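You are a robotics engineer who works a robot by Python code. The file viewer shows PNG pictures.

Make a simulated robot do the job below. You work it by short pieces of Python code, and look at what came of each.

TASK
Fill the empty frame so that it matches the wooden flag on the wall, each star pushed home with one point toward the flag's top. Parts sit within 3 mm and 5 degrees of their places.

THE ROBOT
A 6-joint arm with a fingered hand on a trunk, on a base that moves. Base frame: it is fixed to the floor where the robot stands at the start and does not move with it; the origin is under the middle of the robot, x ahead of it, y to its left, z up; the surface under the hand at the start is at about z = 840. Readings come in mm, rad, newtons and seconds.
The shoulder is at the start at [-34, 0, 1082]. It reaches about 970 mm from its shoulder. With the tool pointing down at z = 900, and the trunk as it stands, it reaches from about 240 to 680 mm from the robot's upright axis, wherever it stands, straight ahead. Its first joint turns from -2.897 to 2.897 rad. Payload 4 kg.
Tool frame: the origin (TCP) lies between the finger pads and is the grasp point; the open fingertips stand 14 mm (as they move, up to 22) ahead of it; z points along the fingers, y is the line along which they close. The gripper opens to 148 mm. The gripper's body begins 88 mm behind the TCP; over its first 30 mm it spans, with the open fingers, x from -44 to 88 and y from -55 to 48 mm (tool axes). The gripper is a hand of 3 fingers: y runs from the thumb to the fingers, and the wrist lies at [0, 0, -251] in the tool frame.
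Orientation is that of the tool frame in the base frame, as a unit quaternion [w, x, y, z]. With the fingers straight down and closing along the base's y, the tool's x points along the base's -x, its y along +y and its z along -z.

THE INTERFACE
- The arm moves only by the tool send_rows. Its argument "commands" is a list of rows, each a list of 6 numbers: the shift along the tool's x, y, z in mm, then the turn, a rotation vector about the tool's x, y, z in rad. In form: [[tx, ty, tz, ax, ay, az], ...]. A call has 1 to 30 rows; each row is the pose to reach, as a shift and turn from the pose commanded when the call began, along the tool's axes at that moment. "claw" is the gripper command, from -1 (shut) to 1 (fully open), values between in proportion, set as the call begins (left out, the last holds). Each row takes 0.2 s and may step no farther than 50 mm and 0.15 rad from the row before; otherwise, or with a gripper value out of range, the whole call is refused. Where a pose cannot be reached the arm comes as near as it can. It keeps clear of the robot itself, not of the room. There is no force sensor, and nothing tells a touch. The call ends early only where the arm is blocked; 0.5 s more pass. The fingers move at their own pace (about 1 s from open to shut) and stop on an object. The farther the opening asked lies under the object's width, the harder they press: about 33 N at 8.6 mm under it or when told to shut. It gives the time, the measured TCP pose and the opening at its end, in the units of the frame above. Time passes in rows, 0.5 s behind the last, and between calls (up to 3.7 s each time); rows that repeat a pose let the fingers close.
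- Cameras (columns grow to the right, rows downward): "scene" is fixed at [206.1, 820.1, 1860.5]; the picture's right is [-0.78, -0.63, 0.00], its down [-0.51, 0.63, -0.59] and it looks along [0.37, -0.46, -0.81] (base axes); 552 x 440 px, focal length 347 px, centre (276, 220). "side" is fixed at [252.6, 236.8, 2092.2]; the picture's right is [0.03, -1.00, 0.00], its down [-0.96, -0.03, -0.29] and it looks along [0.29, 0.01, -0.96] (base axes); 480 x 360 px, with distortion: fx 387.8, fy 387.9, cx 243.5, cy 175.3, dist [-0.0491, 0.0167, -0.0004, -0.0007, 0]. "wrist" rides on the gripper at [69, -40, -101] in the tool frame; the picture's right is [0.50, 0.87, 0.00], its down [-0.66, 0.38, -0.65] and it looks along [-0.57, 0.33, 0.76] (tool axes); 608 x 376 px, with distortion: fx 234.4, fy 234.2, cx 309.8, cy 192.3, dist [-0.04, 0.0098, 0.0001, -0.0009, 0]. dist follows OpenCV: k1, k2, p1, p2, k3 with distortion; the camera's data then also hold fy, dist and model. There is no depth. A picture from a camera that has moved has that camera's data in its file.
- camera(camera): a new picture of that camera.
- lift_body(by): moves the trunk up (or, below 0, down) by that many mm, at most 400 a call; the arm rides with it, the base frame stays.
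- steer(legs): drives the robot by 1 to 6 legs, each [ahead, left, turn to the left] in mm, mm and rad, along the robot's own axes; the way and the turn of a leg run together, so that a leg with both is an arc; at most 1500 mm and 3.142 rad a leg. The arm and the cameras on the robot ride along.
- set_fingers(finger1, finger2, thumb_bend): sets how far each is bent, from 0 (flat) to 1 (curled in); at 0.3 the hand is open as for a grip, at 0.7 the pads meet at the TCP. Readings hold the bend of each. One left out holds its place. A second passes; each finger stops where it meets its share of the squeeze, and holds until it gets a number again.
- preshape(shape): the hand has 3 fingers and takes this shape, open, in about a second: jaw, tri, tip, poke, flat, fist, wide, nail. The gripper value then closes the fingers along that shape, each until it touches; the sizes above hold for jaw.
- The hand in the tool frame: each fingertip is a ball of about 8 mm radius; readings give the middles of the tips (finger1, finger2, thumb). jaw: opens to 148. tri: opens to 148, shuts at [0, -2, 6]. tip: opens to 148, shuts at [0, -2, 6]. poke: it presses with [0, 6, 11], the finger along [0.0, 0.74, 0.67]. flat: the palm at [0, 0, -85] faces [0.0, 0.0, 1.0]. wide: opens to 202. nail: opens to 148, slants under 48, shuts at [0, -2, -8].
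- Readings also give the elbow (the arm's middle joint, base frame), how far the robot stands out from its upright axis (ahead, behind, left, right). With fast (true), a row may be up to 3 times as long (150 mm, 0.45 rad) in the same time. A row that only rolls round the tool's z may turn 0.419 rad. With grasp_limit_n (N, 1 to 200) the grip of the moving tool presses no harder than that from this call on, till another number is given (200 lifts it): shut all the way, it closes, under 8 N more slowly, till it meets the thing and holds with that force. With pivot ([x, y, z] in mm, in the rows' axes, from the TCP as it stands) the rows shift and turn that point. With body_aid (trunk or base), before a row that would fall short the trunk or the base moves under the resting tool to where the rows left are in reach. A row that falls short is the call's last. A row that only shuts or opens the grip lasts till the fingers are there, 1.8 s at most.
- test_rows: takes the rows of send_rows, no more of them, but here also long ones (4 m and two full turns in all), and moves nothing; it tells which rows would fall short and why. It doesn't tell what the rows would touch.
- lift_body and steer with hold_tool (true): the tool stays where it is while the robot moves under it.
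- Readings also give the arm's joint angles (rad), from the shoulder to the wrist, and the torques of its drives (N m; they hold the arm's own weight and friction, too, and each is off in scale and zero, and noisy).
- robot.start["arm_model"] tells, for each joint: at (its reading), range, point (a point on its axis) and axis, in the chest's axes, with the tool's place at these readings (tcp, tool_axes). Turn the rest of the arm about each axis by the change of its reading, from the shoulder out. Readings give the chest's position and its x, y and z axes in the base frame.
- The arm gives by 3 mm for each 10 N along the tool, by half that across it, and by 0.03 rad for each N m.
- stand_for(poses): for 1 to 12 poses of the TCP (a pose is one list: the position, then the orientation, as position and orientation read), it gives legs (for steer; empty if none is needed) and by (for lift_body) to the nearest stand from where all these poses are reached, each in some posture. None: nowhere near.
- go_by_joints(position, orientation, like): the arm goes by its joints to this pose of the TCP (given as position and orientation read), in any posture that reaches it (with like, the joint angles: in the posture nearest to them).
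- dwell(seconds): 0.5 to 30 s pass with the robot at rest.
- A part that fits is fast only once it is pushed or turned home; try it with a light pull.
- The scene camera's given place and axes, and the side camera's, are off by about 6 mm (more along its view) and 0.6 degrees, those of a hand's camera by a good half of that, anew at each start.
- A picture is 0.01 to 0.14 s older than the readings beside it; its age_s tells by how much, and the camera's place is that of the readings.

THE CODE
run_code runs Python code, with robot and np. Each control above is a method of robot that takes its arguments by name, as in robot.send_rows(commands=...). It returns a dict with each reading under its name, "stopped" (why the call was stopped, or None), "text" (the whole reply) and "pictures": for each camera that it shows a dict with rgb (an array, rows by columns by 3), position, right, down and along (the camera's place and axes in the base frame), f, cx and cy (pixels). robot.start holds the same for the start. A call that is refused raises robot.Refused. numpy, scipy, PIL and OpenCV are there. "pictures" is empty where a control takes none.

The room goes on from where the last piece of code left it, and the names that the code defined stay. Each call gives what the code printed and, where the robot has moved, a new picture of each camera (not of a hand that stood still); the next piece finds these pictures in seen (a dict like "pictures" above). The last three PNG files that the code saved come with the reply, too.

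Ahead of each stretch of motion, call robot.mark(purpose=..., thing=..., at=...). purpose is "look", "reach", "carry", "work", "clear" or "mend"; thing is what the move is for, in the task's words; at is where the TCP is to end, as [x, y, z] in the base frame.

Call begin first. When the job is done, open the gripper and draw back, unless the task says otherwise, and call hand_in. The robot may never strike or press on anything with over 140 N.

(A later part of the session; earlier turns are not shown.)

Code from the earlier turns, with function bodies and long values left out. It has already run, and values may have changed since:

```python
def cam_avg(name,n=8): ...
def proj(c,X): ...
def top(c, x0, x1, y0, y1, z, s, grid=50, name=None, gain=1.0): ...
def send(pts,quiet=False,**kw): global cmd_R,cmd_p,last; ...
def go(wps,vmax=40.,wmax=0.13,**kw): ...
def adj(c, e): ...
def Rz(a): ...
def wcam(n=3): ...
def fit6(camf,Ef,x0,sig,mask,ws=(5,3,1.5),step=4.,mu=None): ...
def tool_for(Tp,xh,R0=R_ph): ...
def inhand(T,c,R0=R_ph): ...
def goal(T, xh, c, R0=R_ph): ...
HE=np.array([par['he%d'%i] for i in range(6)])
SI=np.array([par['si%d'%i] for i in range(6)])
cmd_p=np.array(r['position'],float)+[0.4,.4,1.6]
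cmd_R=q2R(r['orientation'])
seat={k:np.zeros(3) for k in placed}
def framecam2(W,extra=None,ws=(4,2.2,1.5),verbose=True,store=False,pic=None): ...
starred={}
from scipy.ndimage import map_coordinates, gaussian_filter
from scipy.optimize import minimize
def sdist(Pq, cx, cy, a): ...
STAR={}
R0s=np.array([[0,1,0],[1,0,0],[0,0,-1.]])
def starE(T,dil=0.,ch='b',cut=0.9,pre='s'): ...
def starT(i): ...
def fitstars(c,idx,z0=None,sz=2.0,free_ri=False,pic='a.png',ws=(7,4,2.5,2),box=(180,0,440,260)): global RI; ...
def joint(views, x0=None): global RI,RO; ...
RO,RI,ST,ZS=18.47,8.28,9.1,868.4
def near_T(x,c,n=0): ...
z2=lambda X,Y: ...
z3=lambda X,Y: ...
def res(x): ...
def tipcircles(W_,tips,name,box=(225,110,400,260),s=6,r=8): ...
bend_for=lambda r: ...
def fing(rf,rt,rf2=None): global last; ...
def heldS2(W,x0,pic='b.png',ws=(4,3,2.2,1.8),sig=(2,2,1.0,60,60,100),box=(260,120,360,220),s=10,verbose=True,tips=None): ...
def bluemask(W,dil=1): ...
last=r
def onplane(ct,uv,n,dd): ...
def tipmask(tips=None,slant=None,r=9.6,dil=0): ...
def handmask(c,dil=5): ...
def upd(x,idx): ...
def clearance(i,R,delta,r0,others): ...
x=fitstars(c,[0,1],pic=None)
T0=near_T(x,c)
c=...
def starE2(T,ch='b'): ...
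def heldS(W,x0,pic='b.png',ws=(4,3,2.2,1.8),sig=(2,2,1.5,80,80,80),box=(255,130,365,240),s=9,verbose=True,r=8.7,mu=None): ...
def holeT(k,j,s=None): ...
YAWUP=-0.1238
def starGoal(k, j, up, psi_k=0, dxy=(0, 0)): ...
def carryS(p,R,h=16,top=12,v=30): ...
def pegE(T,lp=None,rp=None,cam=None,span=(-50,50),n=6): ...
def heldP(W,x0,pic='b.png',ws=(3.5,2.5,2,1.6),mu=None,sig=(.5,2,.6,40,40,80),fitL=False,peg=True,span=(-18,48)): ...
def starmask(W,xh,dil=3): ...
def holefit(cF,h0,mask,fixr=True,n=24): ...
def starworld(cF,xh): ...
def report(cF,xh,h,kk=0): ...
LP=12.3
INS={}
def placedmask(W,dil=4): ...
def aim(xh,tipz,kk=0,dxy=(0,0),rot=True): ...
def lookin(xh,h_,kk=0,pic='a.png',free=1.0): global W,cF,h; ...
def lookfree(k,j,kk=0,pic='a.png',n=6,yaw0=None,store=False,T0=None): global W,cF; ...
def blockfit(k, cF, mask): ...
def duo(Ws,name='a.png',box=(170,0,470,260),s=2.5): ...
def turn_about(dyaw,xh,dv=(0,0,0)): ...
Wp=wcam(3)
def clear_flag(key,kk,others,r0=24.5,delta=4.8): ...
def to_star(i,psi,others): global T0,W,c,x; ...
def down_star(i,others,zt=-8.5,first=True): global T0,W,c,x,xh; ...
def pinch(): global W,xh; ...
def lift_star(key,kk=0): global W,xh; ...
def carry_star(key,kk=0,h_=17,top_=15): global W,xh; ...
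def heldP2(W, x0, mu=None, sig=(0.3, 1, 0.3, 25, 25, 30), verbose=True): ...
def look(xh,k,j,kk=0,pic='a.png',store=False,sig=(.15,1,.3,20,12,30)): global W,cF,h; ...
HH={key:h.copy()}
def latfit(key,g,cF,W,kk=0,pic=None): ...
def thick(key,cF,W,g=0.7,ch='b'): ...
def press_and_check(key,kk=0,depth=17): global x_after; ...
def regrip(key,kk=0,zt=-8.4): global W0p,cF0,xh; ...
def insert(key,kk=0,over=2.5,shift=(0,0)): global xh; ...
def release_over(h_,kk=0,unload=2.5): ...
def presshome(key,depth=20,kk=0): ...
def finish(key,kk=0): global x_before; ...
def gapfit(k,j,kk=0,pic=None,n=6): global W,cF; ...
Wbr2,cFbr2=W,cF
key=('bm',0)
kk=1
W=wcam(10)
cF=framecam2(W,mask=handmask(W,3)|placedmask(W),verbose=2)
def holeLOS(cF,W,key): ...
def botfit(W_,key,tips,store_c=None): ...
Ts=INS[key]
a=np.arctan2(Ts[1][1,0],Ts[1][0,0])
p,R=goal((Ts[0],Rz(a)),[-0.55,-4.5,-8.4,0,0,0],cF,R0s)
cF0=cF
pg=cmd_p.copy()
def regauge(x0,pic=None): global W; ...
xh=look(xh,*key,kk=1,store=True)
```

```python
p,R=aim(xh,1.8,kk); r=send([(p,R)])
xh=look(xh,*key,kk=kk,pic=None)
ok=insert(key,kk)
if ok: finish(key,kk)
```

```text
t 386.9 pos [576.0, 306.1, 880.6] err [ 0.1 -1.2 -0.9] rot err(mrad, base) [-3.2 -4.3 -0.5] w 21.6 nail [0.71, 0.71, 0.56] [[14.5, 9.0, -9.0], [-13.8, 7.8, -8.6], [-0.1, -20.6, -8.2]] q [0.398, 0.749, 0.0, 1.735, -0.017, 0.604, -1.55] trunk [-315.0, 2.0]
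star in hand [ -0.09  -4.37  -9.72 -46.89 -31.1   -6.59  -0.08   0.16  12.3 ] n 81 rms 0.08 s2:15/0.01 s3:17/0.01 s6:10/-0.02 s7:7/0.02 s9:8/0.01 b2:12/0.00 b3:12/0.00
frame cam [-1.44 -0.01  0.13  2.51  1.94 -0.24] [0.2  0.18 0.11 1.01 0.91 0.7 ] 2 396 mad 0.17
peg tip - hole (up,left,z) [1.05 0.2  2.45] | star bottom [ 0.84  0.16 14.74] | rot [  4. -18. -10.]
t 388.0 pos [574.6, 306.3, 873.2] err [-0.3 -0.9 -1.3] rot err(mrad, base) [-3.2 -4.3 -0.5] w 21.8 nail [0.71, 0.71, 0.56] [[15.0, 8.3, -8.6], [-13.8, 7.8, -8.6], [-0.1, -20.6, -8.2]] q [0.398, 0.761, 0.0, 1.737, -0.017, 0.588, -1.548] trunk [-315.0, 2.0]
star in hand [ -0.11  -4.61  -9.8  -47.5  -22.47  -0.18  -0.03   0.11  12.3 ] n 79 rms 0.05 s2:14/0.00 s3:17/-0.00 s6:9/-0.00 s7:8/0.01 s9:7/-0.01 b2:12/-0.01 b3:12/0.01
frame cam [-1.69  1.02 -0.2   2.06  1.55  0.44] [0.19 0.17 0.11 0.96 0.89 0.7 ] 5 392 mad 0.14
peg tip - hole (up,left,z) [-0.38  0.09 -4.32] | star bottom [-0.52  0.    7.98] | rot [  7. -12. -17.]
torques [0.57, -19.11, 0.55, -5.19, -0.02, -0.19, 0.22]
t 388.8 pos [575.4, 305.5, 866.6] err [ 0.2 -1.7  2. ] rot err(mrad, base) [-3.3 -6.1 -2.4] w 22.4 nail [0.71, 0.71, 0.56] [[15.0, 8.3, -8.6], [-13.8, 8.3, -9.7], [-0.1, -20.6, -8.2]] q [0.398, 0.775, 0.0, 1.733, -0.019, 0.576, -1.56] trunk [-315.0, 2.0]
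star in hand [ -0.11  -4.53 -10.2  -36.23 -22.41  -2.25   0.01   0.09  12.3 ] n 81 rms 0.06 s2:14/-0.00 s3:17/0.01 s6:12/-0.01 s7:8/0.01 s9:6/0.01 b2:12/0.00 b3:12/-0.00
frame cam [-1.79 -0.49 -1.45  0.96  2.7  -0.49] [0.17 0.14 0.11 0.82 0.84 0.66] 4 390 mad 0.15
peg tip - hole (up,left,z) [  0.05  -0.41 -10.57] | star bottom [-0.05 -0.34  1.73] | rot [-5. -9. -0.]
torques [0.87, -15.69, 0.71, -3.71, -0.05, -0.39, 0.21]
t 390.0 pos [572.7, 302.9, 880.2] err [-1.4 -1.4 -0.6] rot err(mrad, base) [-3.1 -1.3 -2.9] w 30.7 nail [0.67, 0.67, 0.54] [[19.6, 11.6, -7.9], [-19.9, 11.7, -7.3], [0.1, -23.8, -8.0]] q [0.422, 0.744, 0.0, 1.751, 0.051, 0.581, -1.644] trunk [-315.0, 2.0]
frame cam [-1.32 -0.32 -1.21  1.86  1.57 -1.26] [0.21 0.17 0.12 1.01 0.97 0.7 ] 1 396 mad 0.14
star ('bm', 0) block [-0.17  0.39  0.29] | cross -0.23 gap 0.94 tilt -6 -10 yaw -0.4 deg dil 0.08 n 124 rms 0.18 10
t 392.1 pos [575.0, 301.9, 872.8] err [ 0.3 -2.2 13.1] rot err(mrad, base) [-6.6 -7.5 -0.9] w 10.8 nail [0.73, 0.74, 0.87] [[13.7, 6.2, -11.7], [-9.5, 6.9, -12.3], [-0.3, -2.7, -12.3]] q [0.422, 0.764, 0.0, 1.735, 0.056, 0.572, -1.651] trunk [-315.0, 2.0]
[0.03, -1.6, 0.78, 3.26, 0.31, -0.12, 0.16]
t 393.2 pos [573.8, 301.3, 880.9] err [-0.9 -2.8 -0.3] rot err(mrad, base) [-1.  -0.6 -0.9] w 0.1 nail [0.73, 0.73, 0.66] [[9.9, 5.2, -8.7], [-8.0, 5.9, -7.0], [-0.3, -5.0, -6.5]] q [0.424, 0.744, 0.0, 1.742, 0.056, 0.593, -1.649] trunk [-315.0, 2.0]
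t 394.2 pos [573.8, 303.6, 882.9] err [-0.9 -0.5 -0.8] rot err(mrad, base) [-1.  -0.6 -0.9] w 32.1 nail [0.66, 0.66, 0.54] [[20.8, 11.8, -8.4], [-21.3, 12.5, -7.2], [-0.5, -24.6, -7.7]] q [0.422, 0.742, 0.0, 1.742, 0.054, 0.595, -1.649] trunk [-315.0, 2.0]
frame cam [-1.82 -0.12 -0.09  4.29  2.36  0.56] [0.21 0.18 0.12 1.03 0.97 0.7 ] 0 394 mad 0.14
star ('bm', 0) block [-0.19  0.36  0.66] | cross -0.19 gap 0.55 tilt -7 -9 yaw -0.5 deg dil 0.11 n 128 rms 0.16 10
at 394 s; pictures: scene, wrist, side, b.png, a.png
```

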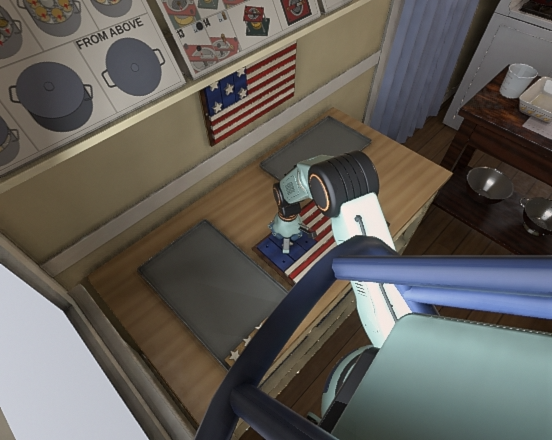

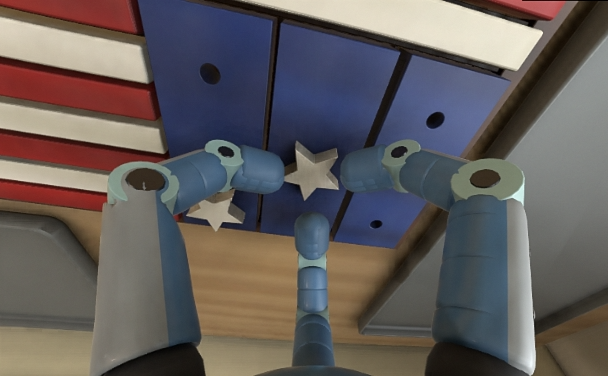

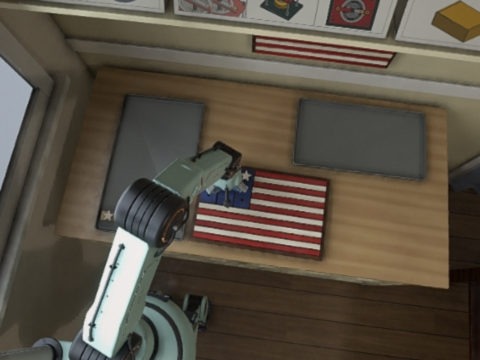

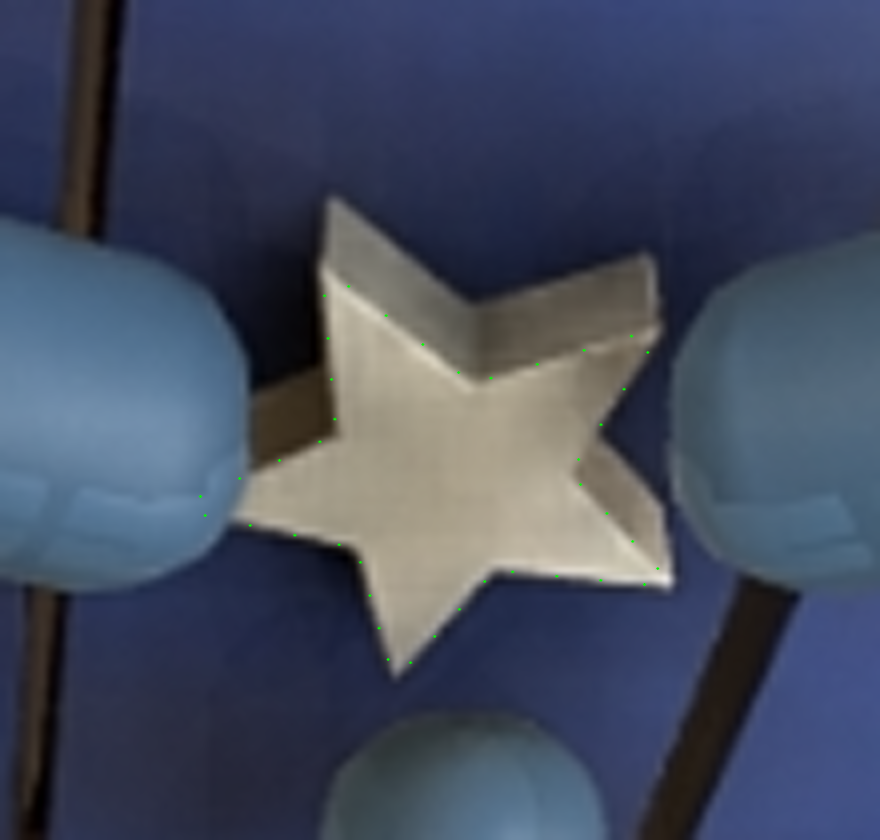

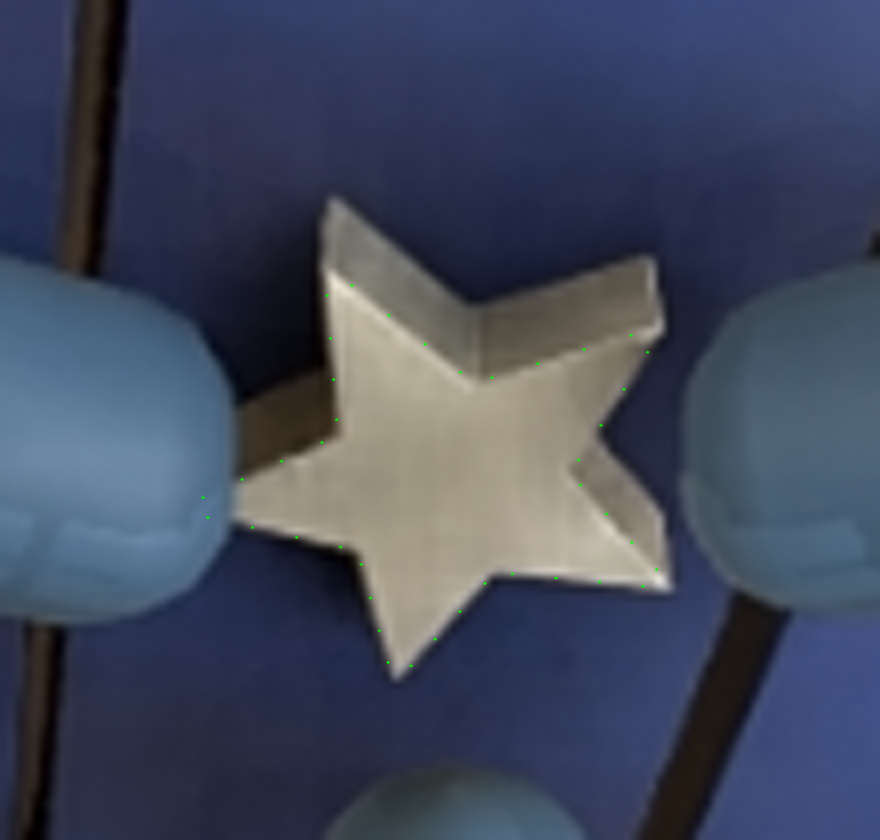

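```python
SID3=cam_avg('side',8); cS3=adj(SID3,SI)
def sidefit(cam,s0):
    sx,sy,a0=s0
    g=np.mgrid[-22:22.1:1,-22:22.1:1].reshape(2,-1).T+[sx,sy]
    uv=proj(cam,np.c_[g,np.full(len(g),ZS)]); I=map_coordinates(np.array(cam['rgb'],float)[...,2],[uv[:,1],uv[:,0]],order=1)
    cost=lambda x:-np.corrcoef(1/(1+np.exp(sdist(g,x[0],x[1],x[2])/1.0)),I)[0,1]
    a=np.radians(a0); b=minimize(cost,[sx,sy,a],method='Nelder-Mead',options=dict(xatol=.01,initial_simplex=np.array([[sx,sy,a],[sx+1,sy,a],[sx,sy+1,a],[sx,sy,a+.1]])))
    return np.r_[b.x[:2],np.degrees(b.x[2]),-b.fun]
u_=np.array([np.cos(np.radians(85.2)),np.sin(np.radians(85.2))])
STAR[3][:2]=STAR[2][:2]+51.6*u_; STAR[4][:2]=STAR[2][:2]+103.2*u_
for i in (2,3,4): print(STAR[i].round(1),sidefit(cS3,STAR[i]).round(2))
top(cS3,410,500,440,720,ZS,4,20,'b.png',1.3)
```

```text
[452.2 577.5  25.4] [473.83 578.63 -72.34   0.39]
[456.5 628.9  12.2] [463.37 651.26 -15.09   0.39]
[460.9 680.3  66.7] [463.06 679.81  66.2    0.8 ]
at 394 s; pictures: b.png
```

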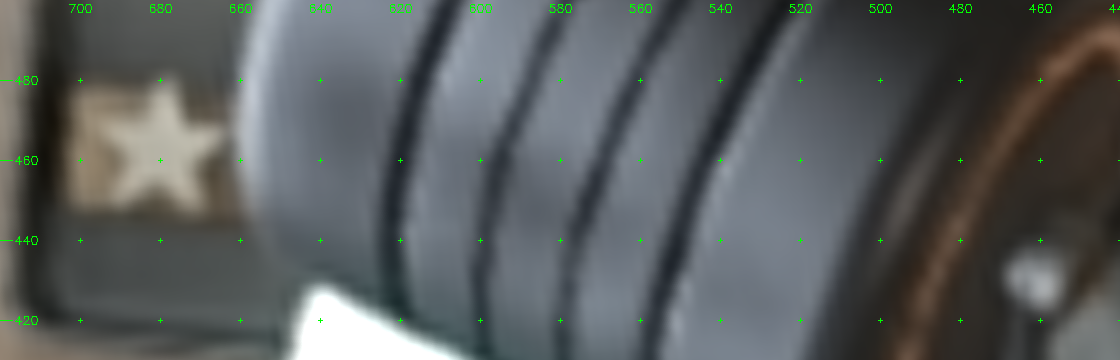

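```python
STAR[4]=np.array([462.5,679.8,66.2]); STAR[3][:2]=(STAR[2][:2]+STAR[4][:2])/2
to_star(2,7.5,[3])
print(clearance(2,cmd_R,4.6,24.5,[3]))
```

```text
t 396.7 pos [451.7, 582.2, 876.1] err [-1.1 -0.6  0. ] rot err(mrad, base) [-1.9 -2.1 -0.8] w 32.2 nail [0.66, 0.66, 0.54] [[20.8, 11.8, -8.4], [-21.3, 12.5, -7.2], [-0.5, -24.6, -7.7]] q [-0.173, 0.515, 0.0, 2.363, -0.073, 0.19, -1.506] trunk [-315.0, 2.0]
z 868.46 dil -0.02 ri 8.28 [452.49 579.08  25.82 456.71 629.82  12.12] sd [1.38 0.09 0.   0.83 0.59 0.12] n 186 rms 0.15 edges 20
[-0.07085437 -3.88862785  7.27628031 -1.11127004  2.52597175 -6.51969385]
[16.6  4.9 33.9]
at 397 s; pictures: scene, wrist, side, a.png
```

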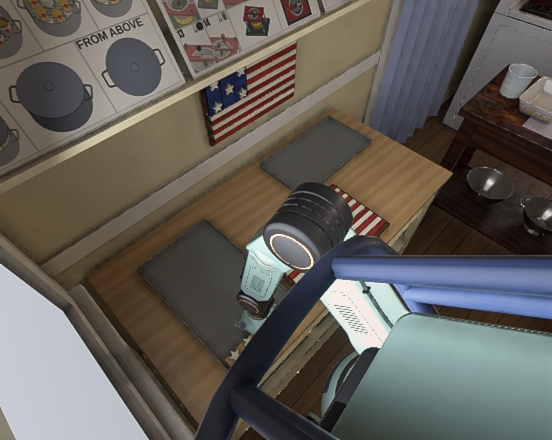

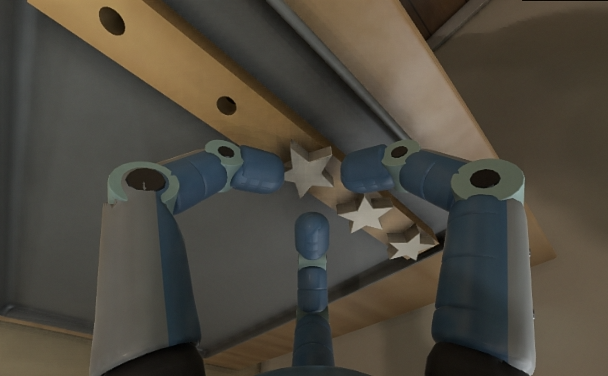

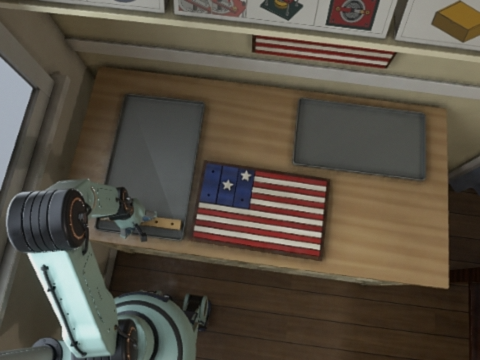

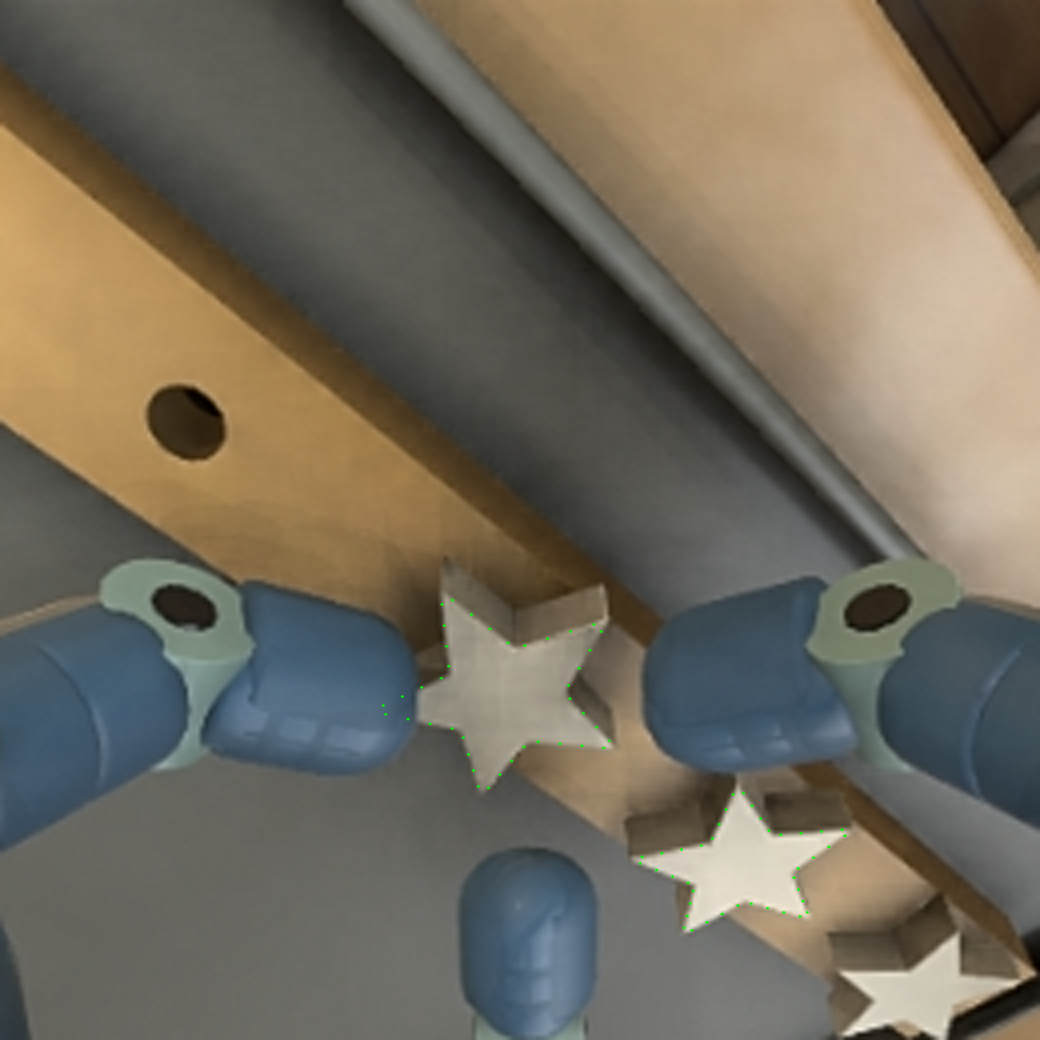

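```python
def down_star(i,others,zt=-8.3,first=True):
    global W,c,x,T0,xh
    p,R=goal(T0,[-0.5,-4.5,zt,0,0,0],c,R0s); print(p-cmd_p)
    if first: r=send([(p+[0,0,11],R),(p+[0,0,3.5],R),(p,R)],grasp_limit_n=5)
    else: r=send([(p,cmd_R)])
    W=wcam(4); c=adj(W,HE); x=fitstars(c,[i]+others,pic=None,sz=.6); T0=near_T(x,c); xh=inhand(T0,c,R0s); print(xh.round(2))
    return -1.8<xh[0]<1.2 and -6.2<xh[1]<-3.2 and -9.3<xh[2]<-7.7
key=('bl',0); kk=1
ok=down_star(2,[3])
if not ok: ok=down_star(2,[3],first=False)
if ok:
    pinch()
    if np.hypot(*xh[3:5])<90: lift_star(key,kk)
```

```text
[ -0.51416156   0.53786074 -15.57178412]
t 397.7 pos [451.9, 581.7, 859.2] err [-0.4 -1.7 -1.3] rot err(mrad, base) [-0.6 -4.7 -1.4] w 32.5 nail [0.66, 0.66, 0.54] [[20.8, 11.8, -8.4], [-21.3, 12.5, -7.2], [-0.5, -24.6, -7.7]] q [-0.169, 0.565, 0.0, 2.351, -0.084, 0.152, -1.506] trunk [-315.0, 2.0]
z 868.26 dil -0.07 ri 8.28 [452.54 577.45  25.83 456.63 627.58  12.25] sd [0.56 0.05 0.   0.39 0.29 0.11] n 206 rms 0.17 edges 20
[  1.68  -3.62 -10.04  -1.03   0.88   2.06]
[-2.28110918  0.58054117  1.74020982]
t 398.1 pos [451.3, 582.1, 861.5] err [ 1.3 -1.9 -0.8] rot err(mrad, base) [-0.5 -6.6 -1.4] w 32.5 nail [0.66, 0.66, 0.54] [[20.8, 11.8, -8.4], [-21.3, 12.5, -7.2], [-0.5, -24.6, -7.7]] q [-0.175, 0.559, 0.0, 2.36, -0.087, 0.152, -1.501] trunk [-315.0, 2.0]
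z 868.40 dil 0.01 ri 8.28 [453.   578.1   25.62 457.28 628.92  12.11] sd [0.56 0.05 0.   0.4  0.28 0.11] n 200 rms 0.15 edges 20
[-0.77 -4.48 -6.77  0.13  1.76  4.69]
at 398 s; pictures: scene, wrist, side
```

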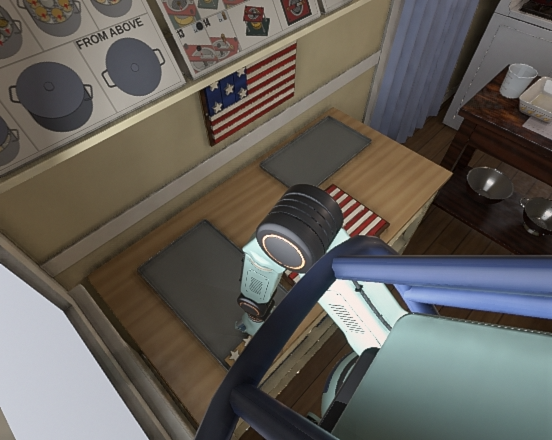

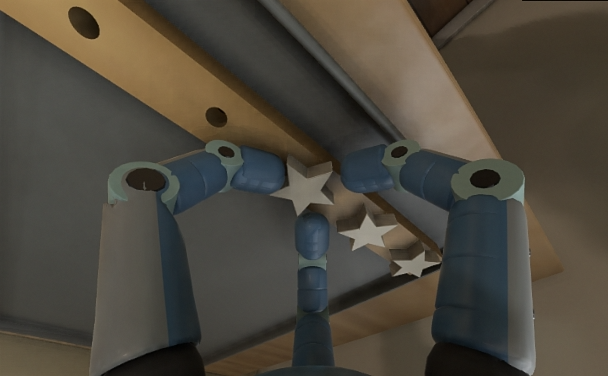

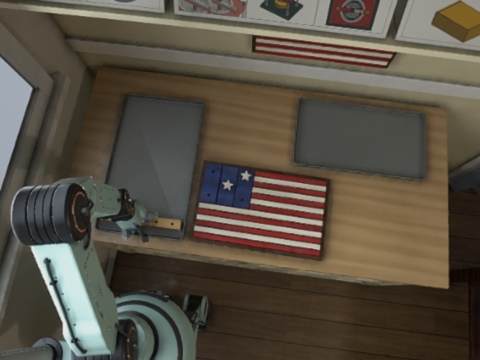

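```python
def starrel(i,others,c):
    # pose of star i in the hand from its size; flat in the base frame
    def Ef(x):
        E={}
        for n,k in enumerate([i]+others):
            q=x[2+3*n:5+3*n]; E.update(starE((np.r_[q[:2],x[0]],Rz(np.radians(q[2]))),dil=x[1],pre='s%d_'%k))
        return E
    x0=np.r_[ZS,0.0,np.concatenate([STAR[k] for k in [i]+others])]
    x,sd,D=fit6(lambda x:c,Ef,x0,np.r_[8,0.15,np.tile([20,20,8],1+len(others))],handmask(c,1),ws=(7,4,2.5,2),step=1.5)
    T=near_T(np.r_[x[:2],0,x[2:]],c); print('z %.2f dil %.2f'%tuple(x[:2]),inhand(T,c,R0s).round(2))
    return T
T0=starrel(2,[],c); T0b=starrel(2,[3],c); print(last['position'])
```

```text
z 868.60 dil 0.00 [-0.62 -4.56 -6.97  0.13  1.76  4.68]
z 868.47 dil 0.00 [-0.72 -4.51 -6.84  0.13  1.76  4.69]
[451.3, 582.1, 861.5]
at 398 s; pictures: none, as the robot has not moved
```

```python
r=send([(cmd_p-[0,0,1.5],cmd_R)])
W=wcam(4); c=adj(W,HE); T0=starrel(2,[3],c); xh=inhand(T0,c,R0s)
if -1.8<xh[0]<1.2 and -6.2<xh[1]<-3.2 and -9.4<xh[2]<-7.6:
    pinch()
    if np.hypot(*xh[3:5])<90: lift_star(key,kk)
```

```text
t 398.6 pos [450.8, 582.9, 859.2] err [ 0.8 -1.1 -1.6] rot err(mrad, base) [-0.6 -4.7 -1.4] w 32.5 nail [0.66, 0.66, 0.54] [[20.8, 11.8, -8.4], [-21.3, 12.5, -7.2], [-0.5, -24.6, -7.7]] q [-0.173, 0.565, 0.0, 2.358, -0.089, 0.148, -1.499] trunk [-315.0, 2.0]
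z 867.99 dil -0.00 [-0.77 -4.67 -9.32 -1.33  1.63  3.36]
t 399.9 pos [451.0, 582.8, 859.4] err [ 1.  -1.2 -1.4] rot err(mrad, base) [-0.6 -4.7 -1.4] w 22.3 nail [0.71, 0.71, 0.57] [[14.0, 9.4, -8.8], [-15.9, 9.5, -9.1], [-0.5, -20.3, -8.1]] q [-0.173, 0.564, 0.0, 2.358, -0.089, 0.147, -1.499] trunk [-315.0, 2.0]
star in hand [ -0.28  -3.6  -10.35 -38.88   8.09 -11.69] n 105 rms 0.11 s0:14/-0.17 s1:5/0.16 s2:13/0.03 s3:17/-0.01 s6:12/0.06 s7:9/-0.09 s9:11/-0.05 b2:12/0.06 b3:12/0.05
t 401.2 pos [449.9, 583.4, 882.4] err [-0.1 -0.6 -1.4] rot err(mrad, base) [-0.6 -4.7 -1.4] w 22.1 nail [0.71, 0.71, 0.57] [[14.8, 9.1, -8.8], [-15.9, 9.5, -9.1], [-0.5, -20.3, -8.1]] q [-0.176, 0.492, 0.0, 2.37, -0.065, 0.206, -1.522] trunk [-315.0, 2.0]
star in hand [  0.18  -3.8  -10.55 -43.25   8.11 -23.7 ] n 96 rms 0.17 s0:14/-0.25 s1:5/0.08 s2:13/0.03 s3:17/0.00 s6:12/0.12 s7:8/-0.12 s9:13/-0.09 b2:2/0.28 b3:12/0.14
at 401 s; pictures: scene, wrist, side, b.png
```

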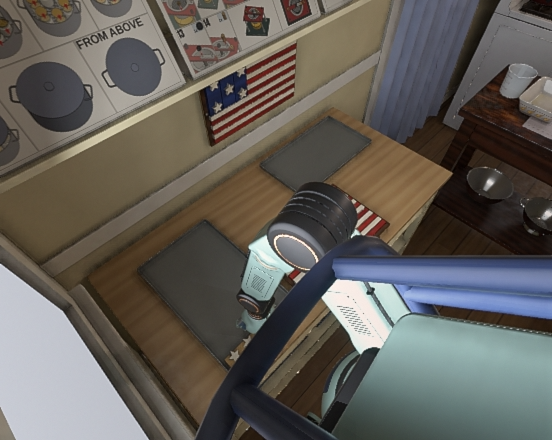

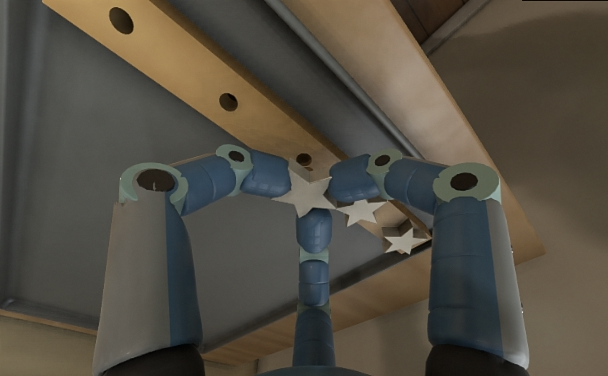

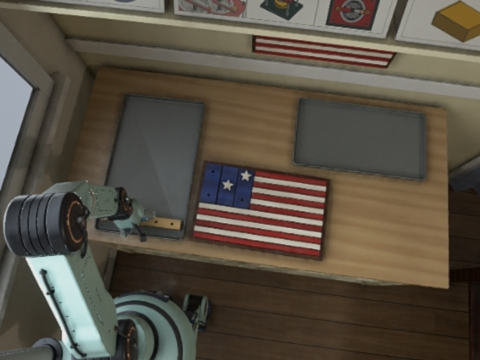

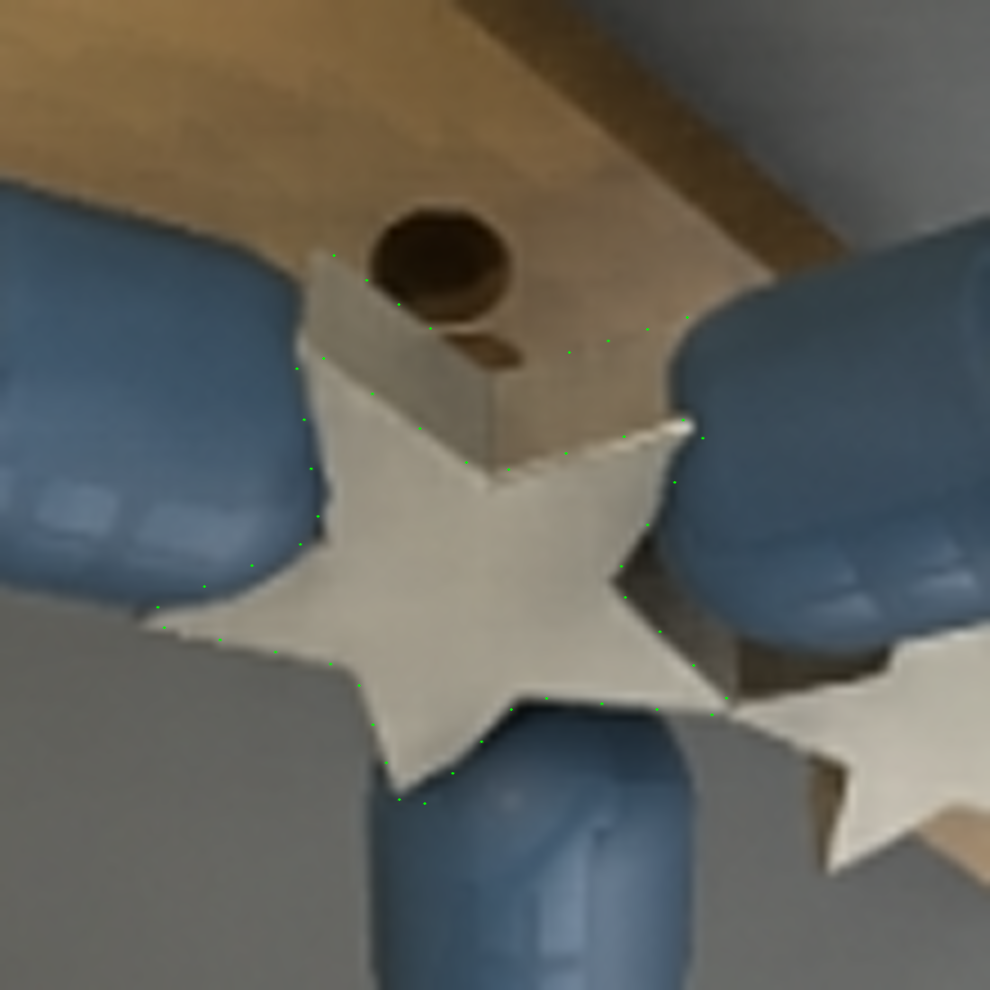

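```python
def carry_star(key,kk=0,h_=17,top_=15):
    global xh,W
    p,R=tool_for(starGoal(*key,LP+5.0,kk),xh,R0s)
    r=go(carryS(p+[1.5,1.5,1.2],R,h=h_,top=top_))
    W=wcam(6); f=np.array(last['fingertips'])
    xb=heldS(W,xh,r=9.9,sig=(1,2,1,100,100,100),pic=None)
    xp=0.3*f[2,0]+0.07*(f[0,0]+f[1,0])
    xh=heldP(W,xb,mu=[xp,xb[1],xb[2]+.6*(xb[0]-xp),xb[3],xb[4],xb[5]],sig=(.15,1,.25,25,25,30),peg=False,pic=None)[:6]
    xh=look(xh,*key,kk=kk,store=True)
carry_star(key,kk)
```

```text
t 404.1 pos [624.6, 353.6, 881.6] err [ 1.3 -1.5 -1.8] rot err(mrad, base) [-2.9  5.2 -4.6] w 22.8 nail [0.71, 0.71, 0.56] [[14.8, 9.1, -8.8], [-14.3, 8.6, -10.0], [-0.5, -20.3, -8.1]] q [0.276, 0.784, 0.0, 1.642, -0.047, 0.648, -1.395] trunk [-315.0, 2.0]
star in hand [ -0.07  -3.88 -10.51 -25.5   -1.93  -6.33] n 101 rms 0.11 s0:14/-0.17 s1:5/-0.01 s2:13/-0.03 s3:17/0.04 s6:12/0.04 s7:8/-0.11 s9:8/-0.03 b2:12/0.06 b3:12/0.03
star in hand [ -0.1   -3.8  -10.46 -23.6   -7.66  -6.8   -0.02   0.04  12.3 ] n 81 rms 0.06 s2:13/-0.01 s3:17/0.01 s6:12/-0.02 s7:7/0.00 s9:8/0.02 b2:12/0.01 b3:12/-0.01
star in hand [ -0.08  -3.8  -10.48 -23.8   -7.36  -7.05  -0.02   0.04  12.3 ] n 81 rms 0.06 s2:13/-0.01 s3:17/0.01 s6:12/-0.02 s7:7/0.00 s9:8/0.03 b2:12/0.01 b3:12/-0.01
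frame cam [-1.74 -0.73 -0.07  0.7   1.49 -1.11] [0.18 0.29 0.23 1.76 1.15 0.95] 37 186 mad 0.12
hole [-0.39  0.08] r 4.00 n 15 rms 0.44
peg tip - hole (up,left,z) [ 2.91 -1.97  4.42] | star bottom [ 2.85 -1.64 16.71] | rot [-27.  -5. -20.]
at 404 s; pictures: scene, wrist, side, a.png
```

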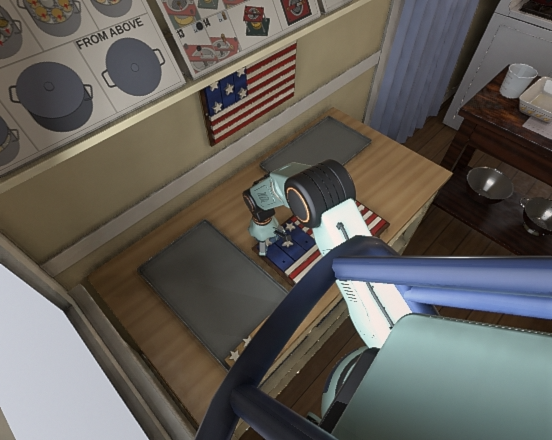

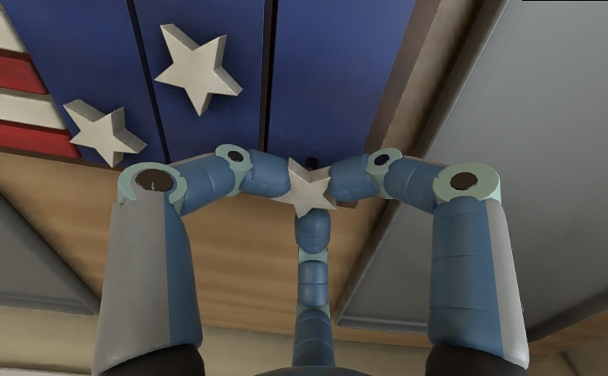

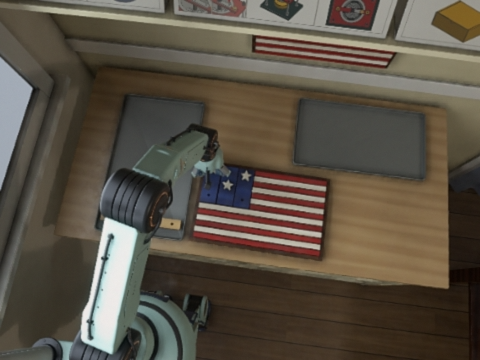

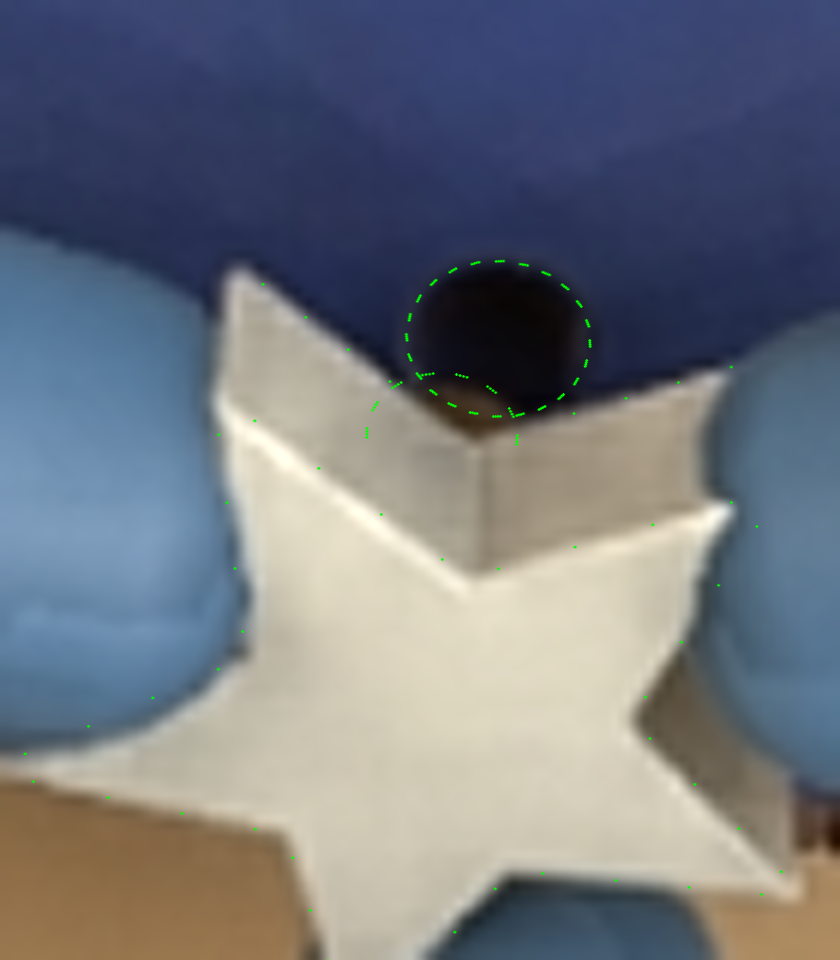

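```python
print({k:seat[k].round(2) for k in ('bl','bm','br')})
p,R=aim(xh,1.8,kk); r=send([(p,R)])
xh=look(xh,*key,kk=kk)
ps,Rs=starworld(cF,xh); e=HH[key]-(ps+Rs@[0,0,-ST-LP])
if np.hypot(*e[:2])<1.2: ok=insert(key,kk,shift=(0,-0.9 if seat['bl'][1]<-0.9 else 0))
```

```text
{'bl': array([-0.11, -1.21, -0.95]), 'bm': array([-0.19,  0.48,  0.6 ]), 'br': array([-0.2 ,  0.24,  0.18])}
t 404.7 pos [621.3, 355.9, 879.5] err [ 0.7 -1.2 -1.3] rot err(mrad, base) [ 1.6 -1.7  0.3] w 22.8 nail [0.71, 0.71, 0.56] [[14.8, 9.1, -8.8], [-14.3, 8.6, -10.0], [-0.5, -20.3, -8.1]] q [0.288, 0.785, 0.0, 1.651, 0.005, 0.642, -1.47] trunk [-315.0, 2.0]
star in hand [ -0.09  -3.83 -10.5  -27.32 -10.77  -7.37  -0.06   0.05  12.3 ] n 81 rms 0.07 s2:13/-0.02 s3:17/0.00 s6:12/-0.02 s7:7/0.01 s9:8/0.02 b2:12/0.00 b3:12/-0.00
frame cam [-0.95  0.37 -0.89 -0.56  0.8  -1.21] [0.18 0.28 0.22 1.83 1.09 1.02] 37 163 mad 0.12
peg tip - hole (up,left,z) [-0.16  0.09  1.65] | star bottom [-0.28 -0.01 13.95] | rot [ 8. -9.  2.]
t 405.7 pos [621.2, 355.3, 872.1] err [ 0.4 -1.7 -2.6] rot err(mrad, base) [ 1.6 -1.7  0.3] w 22.9 nail [0.71, 0.71, 0.56] [[14.8, 9.1, -8.8], [-14.3, 8.6, -10.0], [-0.5, -20.3, -8.1]] q [0.29, 0.796, 0.0, 1.646, 0.007, 0.635, -1.471] trunk [-315.0, 2.0]
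star in hand [ -0.11  -3.87 -10.55 -24.51   1.67 -10.66   0.02   0.07  12.3 ] n 81 rms 0.06 s2:13/-0.01 s3:17/0.00 s6:12/-0.01 s7:7/0.01 s9:8/0.00 b2:12/-0.00 b3:12/0.00
frame cam [-1.33 -1.13 -1.31 -0.19  0.96  0.02] [0.15 0.29 0.23 1.75 1.09 0.7 ] 42 161 mad 0.10
peg tip - hole (up,left,z) [-0.05 -0.46 -3.71] | star bottom [ 0.   -0.58  8.59] | rot [10.  4.  5.]
torques [0.78, -20.12, 0.69, -5.28, -0.04, -0.35, 0.22]
t 406.7 pos [621.3, 355.4, 865.1] err [ 0.6 -1.2  0.9] rot err(mrad, base) [-1.3 -5.2 -2.5] w 24.5 nail [0.71, 0.71, 0.56] [[14.1, 9.3, -9.6], [-14.3, 8.6, -10.0], [-0.6, -20.1, -8.8]] q [0.288, 0.812, 0.0, 1.646, 0.002, 0.618, -1.461] trunk [-315.0, 2.0]
star in hand [ -0.14  -3.65 -11.26 -14.22   1.95 -10.57   0.06   0.05  12.3 ] n 82 rms 0.05 s2:13/0.00 s3:17/-0.01 s6:13/-0.00 s7:7/0.01 s9:8/-0.00 b2:12/-0.01 b3:12/0.01
frame cam [-1.8  -0.94 -0.24  1.29  2.42 -0.47] [0.15 0.24 0.18 1.5  1.1  0.67] 46 174 mad 0.14
peg tip - hole (up,left,z) [  0.    -0.63 -10.46] | star bottom [ 0.06 -0.58  1.84] | rot [-4.  4. -1.]
torques [0.81, -15.4, 0.64, -2.96, 0.01, -0.35, 0.28]
at 407 s; pictures: scene, wrist, side, a.png
```

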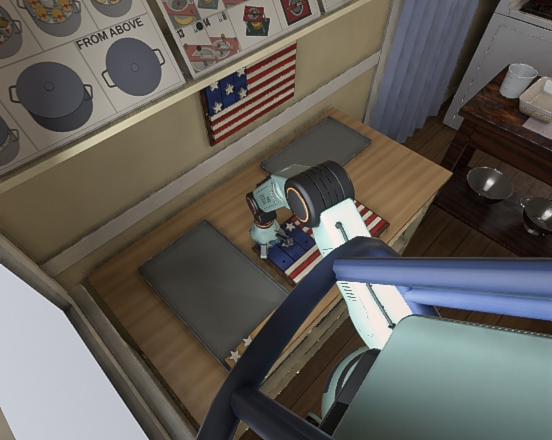

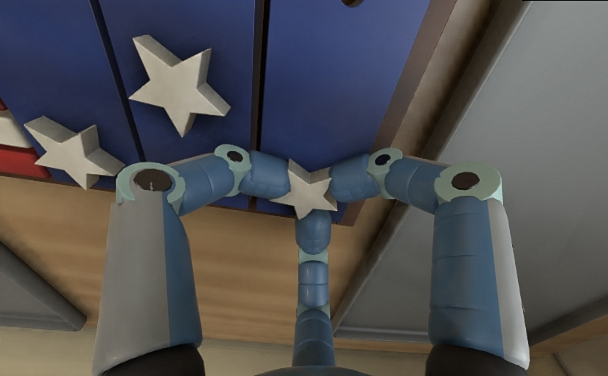

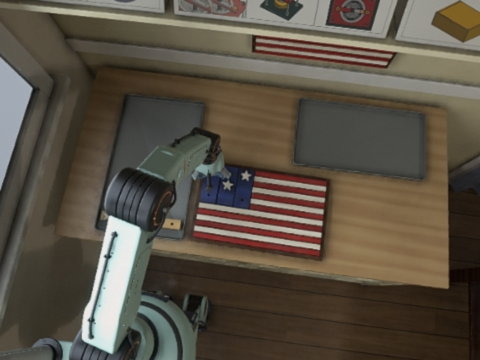

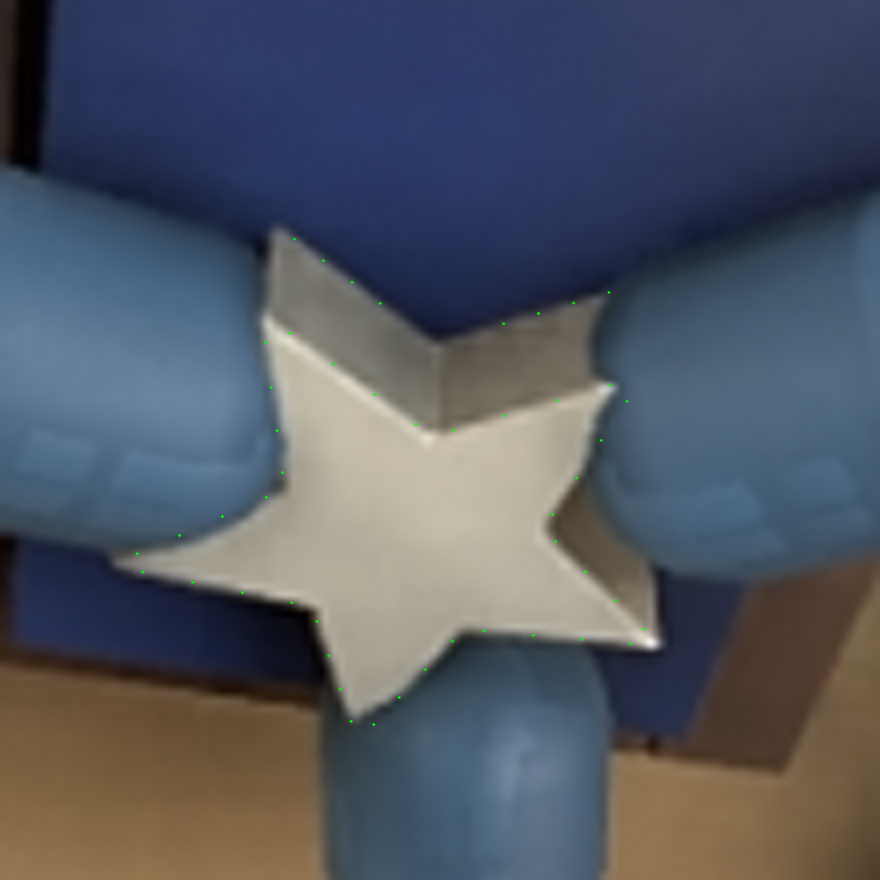

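```python
print(key,kk)
finish(key,kk)
```

```text
('bl', 0) 1
t 407.8 pos [619.4, 352.4, 879.6] err [-0.4 -1.9 -1.6] rot err(mrad, base) [-3.4 -1.5 -4.6] w 31.0 nail [0.67, 0.67, 0.54] [[20.1, 12.1, -9.3], [-19.9, 12.4, -8.0], [-0.2, -24.6, -7.9]] q [0.3, 0.782, 0.0, 1.653, 0.031, 0.639, -1.496] trunk [-315.0, 2.0]
frame cam [-3.04 -0.94 -0.89  1.43  0.36 -1.37] [0.16 0.26 0.19 1.52 1.06 0.66] 42 181 mad 0.15
star ('bl', 0) block [-0.44 -1.06  0.26] | cross -0.37 gap 0.66 tilt -10 -11 yaw 0.2 deg dil 0.11 n 129 rms 0.13 10
t 409.9 pos [621.6, 354.6, 872.9] err [ 1.4 -0.1 12.7] rot err(mrad, base) [ -3.7 -10.3  -4.6] w 11.8 nail [0.73, 0.75, 0.89] [[12.0, 6.1, -12.8], [-8.6, 6.1, -11.5], [0.2, -4.3, -13.2]] q [0.3, 0.799, 0.0, 1.648, 0.04, 0.62, -1.501] trunk [-315.0, 2.0]
[0.8, -2.87, 0.74, 2.66, -0.08, -0.05, 0.18]
t 411.0 pos [620.6, 354.0, 880.8] err [ 0.4 -0.7 -0.9] rot err(mrad, base) [-1.   1.4 -2.6] w 0.2 nail [0.73, 0.74, 0.65] [[9.2, 4.4, -8.2], [-8.1, 6.1, -7.5], [0.1, -5.2, -8.4]] q [0.302, 0.782, 0.0, 1.651, 0.038, 0.642, -1.501] trunk [-315.0, 2.0]
t 411.9 pos [621.9, 353.5, 882.0] err [ 1.7 -1.2 -2.2] rot err(mrad, base) [-1.   1.4 -2.6] w 31.7 nail [0.66, 0.66, 0.54] [[21.8, 12.1, -8.2], [-20.7, 12.1, -8.0], [0.9, -23.5, -7.6]] q [0.3, 0.778, 0.0, 1.649, 0.038, 0.646, -1.501] trunk [-315.0, 2.0]
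frame cam [-1.42 -0.84 -1.1   0.59  1.13  0.88] [0.17 0.3  0.24 1.77 1.12 0.61] 43 180 mad 0.11
star ('bl', 0) block [-0.47 -0.95  0.89] | cross -0.28 gap -0.08 tilt -7 -9 yaw 0.2 deg dil 0.18 n 121 rms 0.10 10
at 412 s; pictures: scene, wrist, side, b.png, a.png
```

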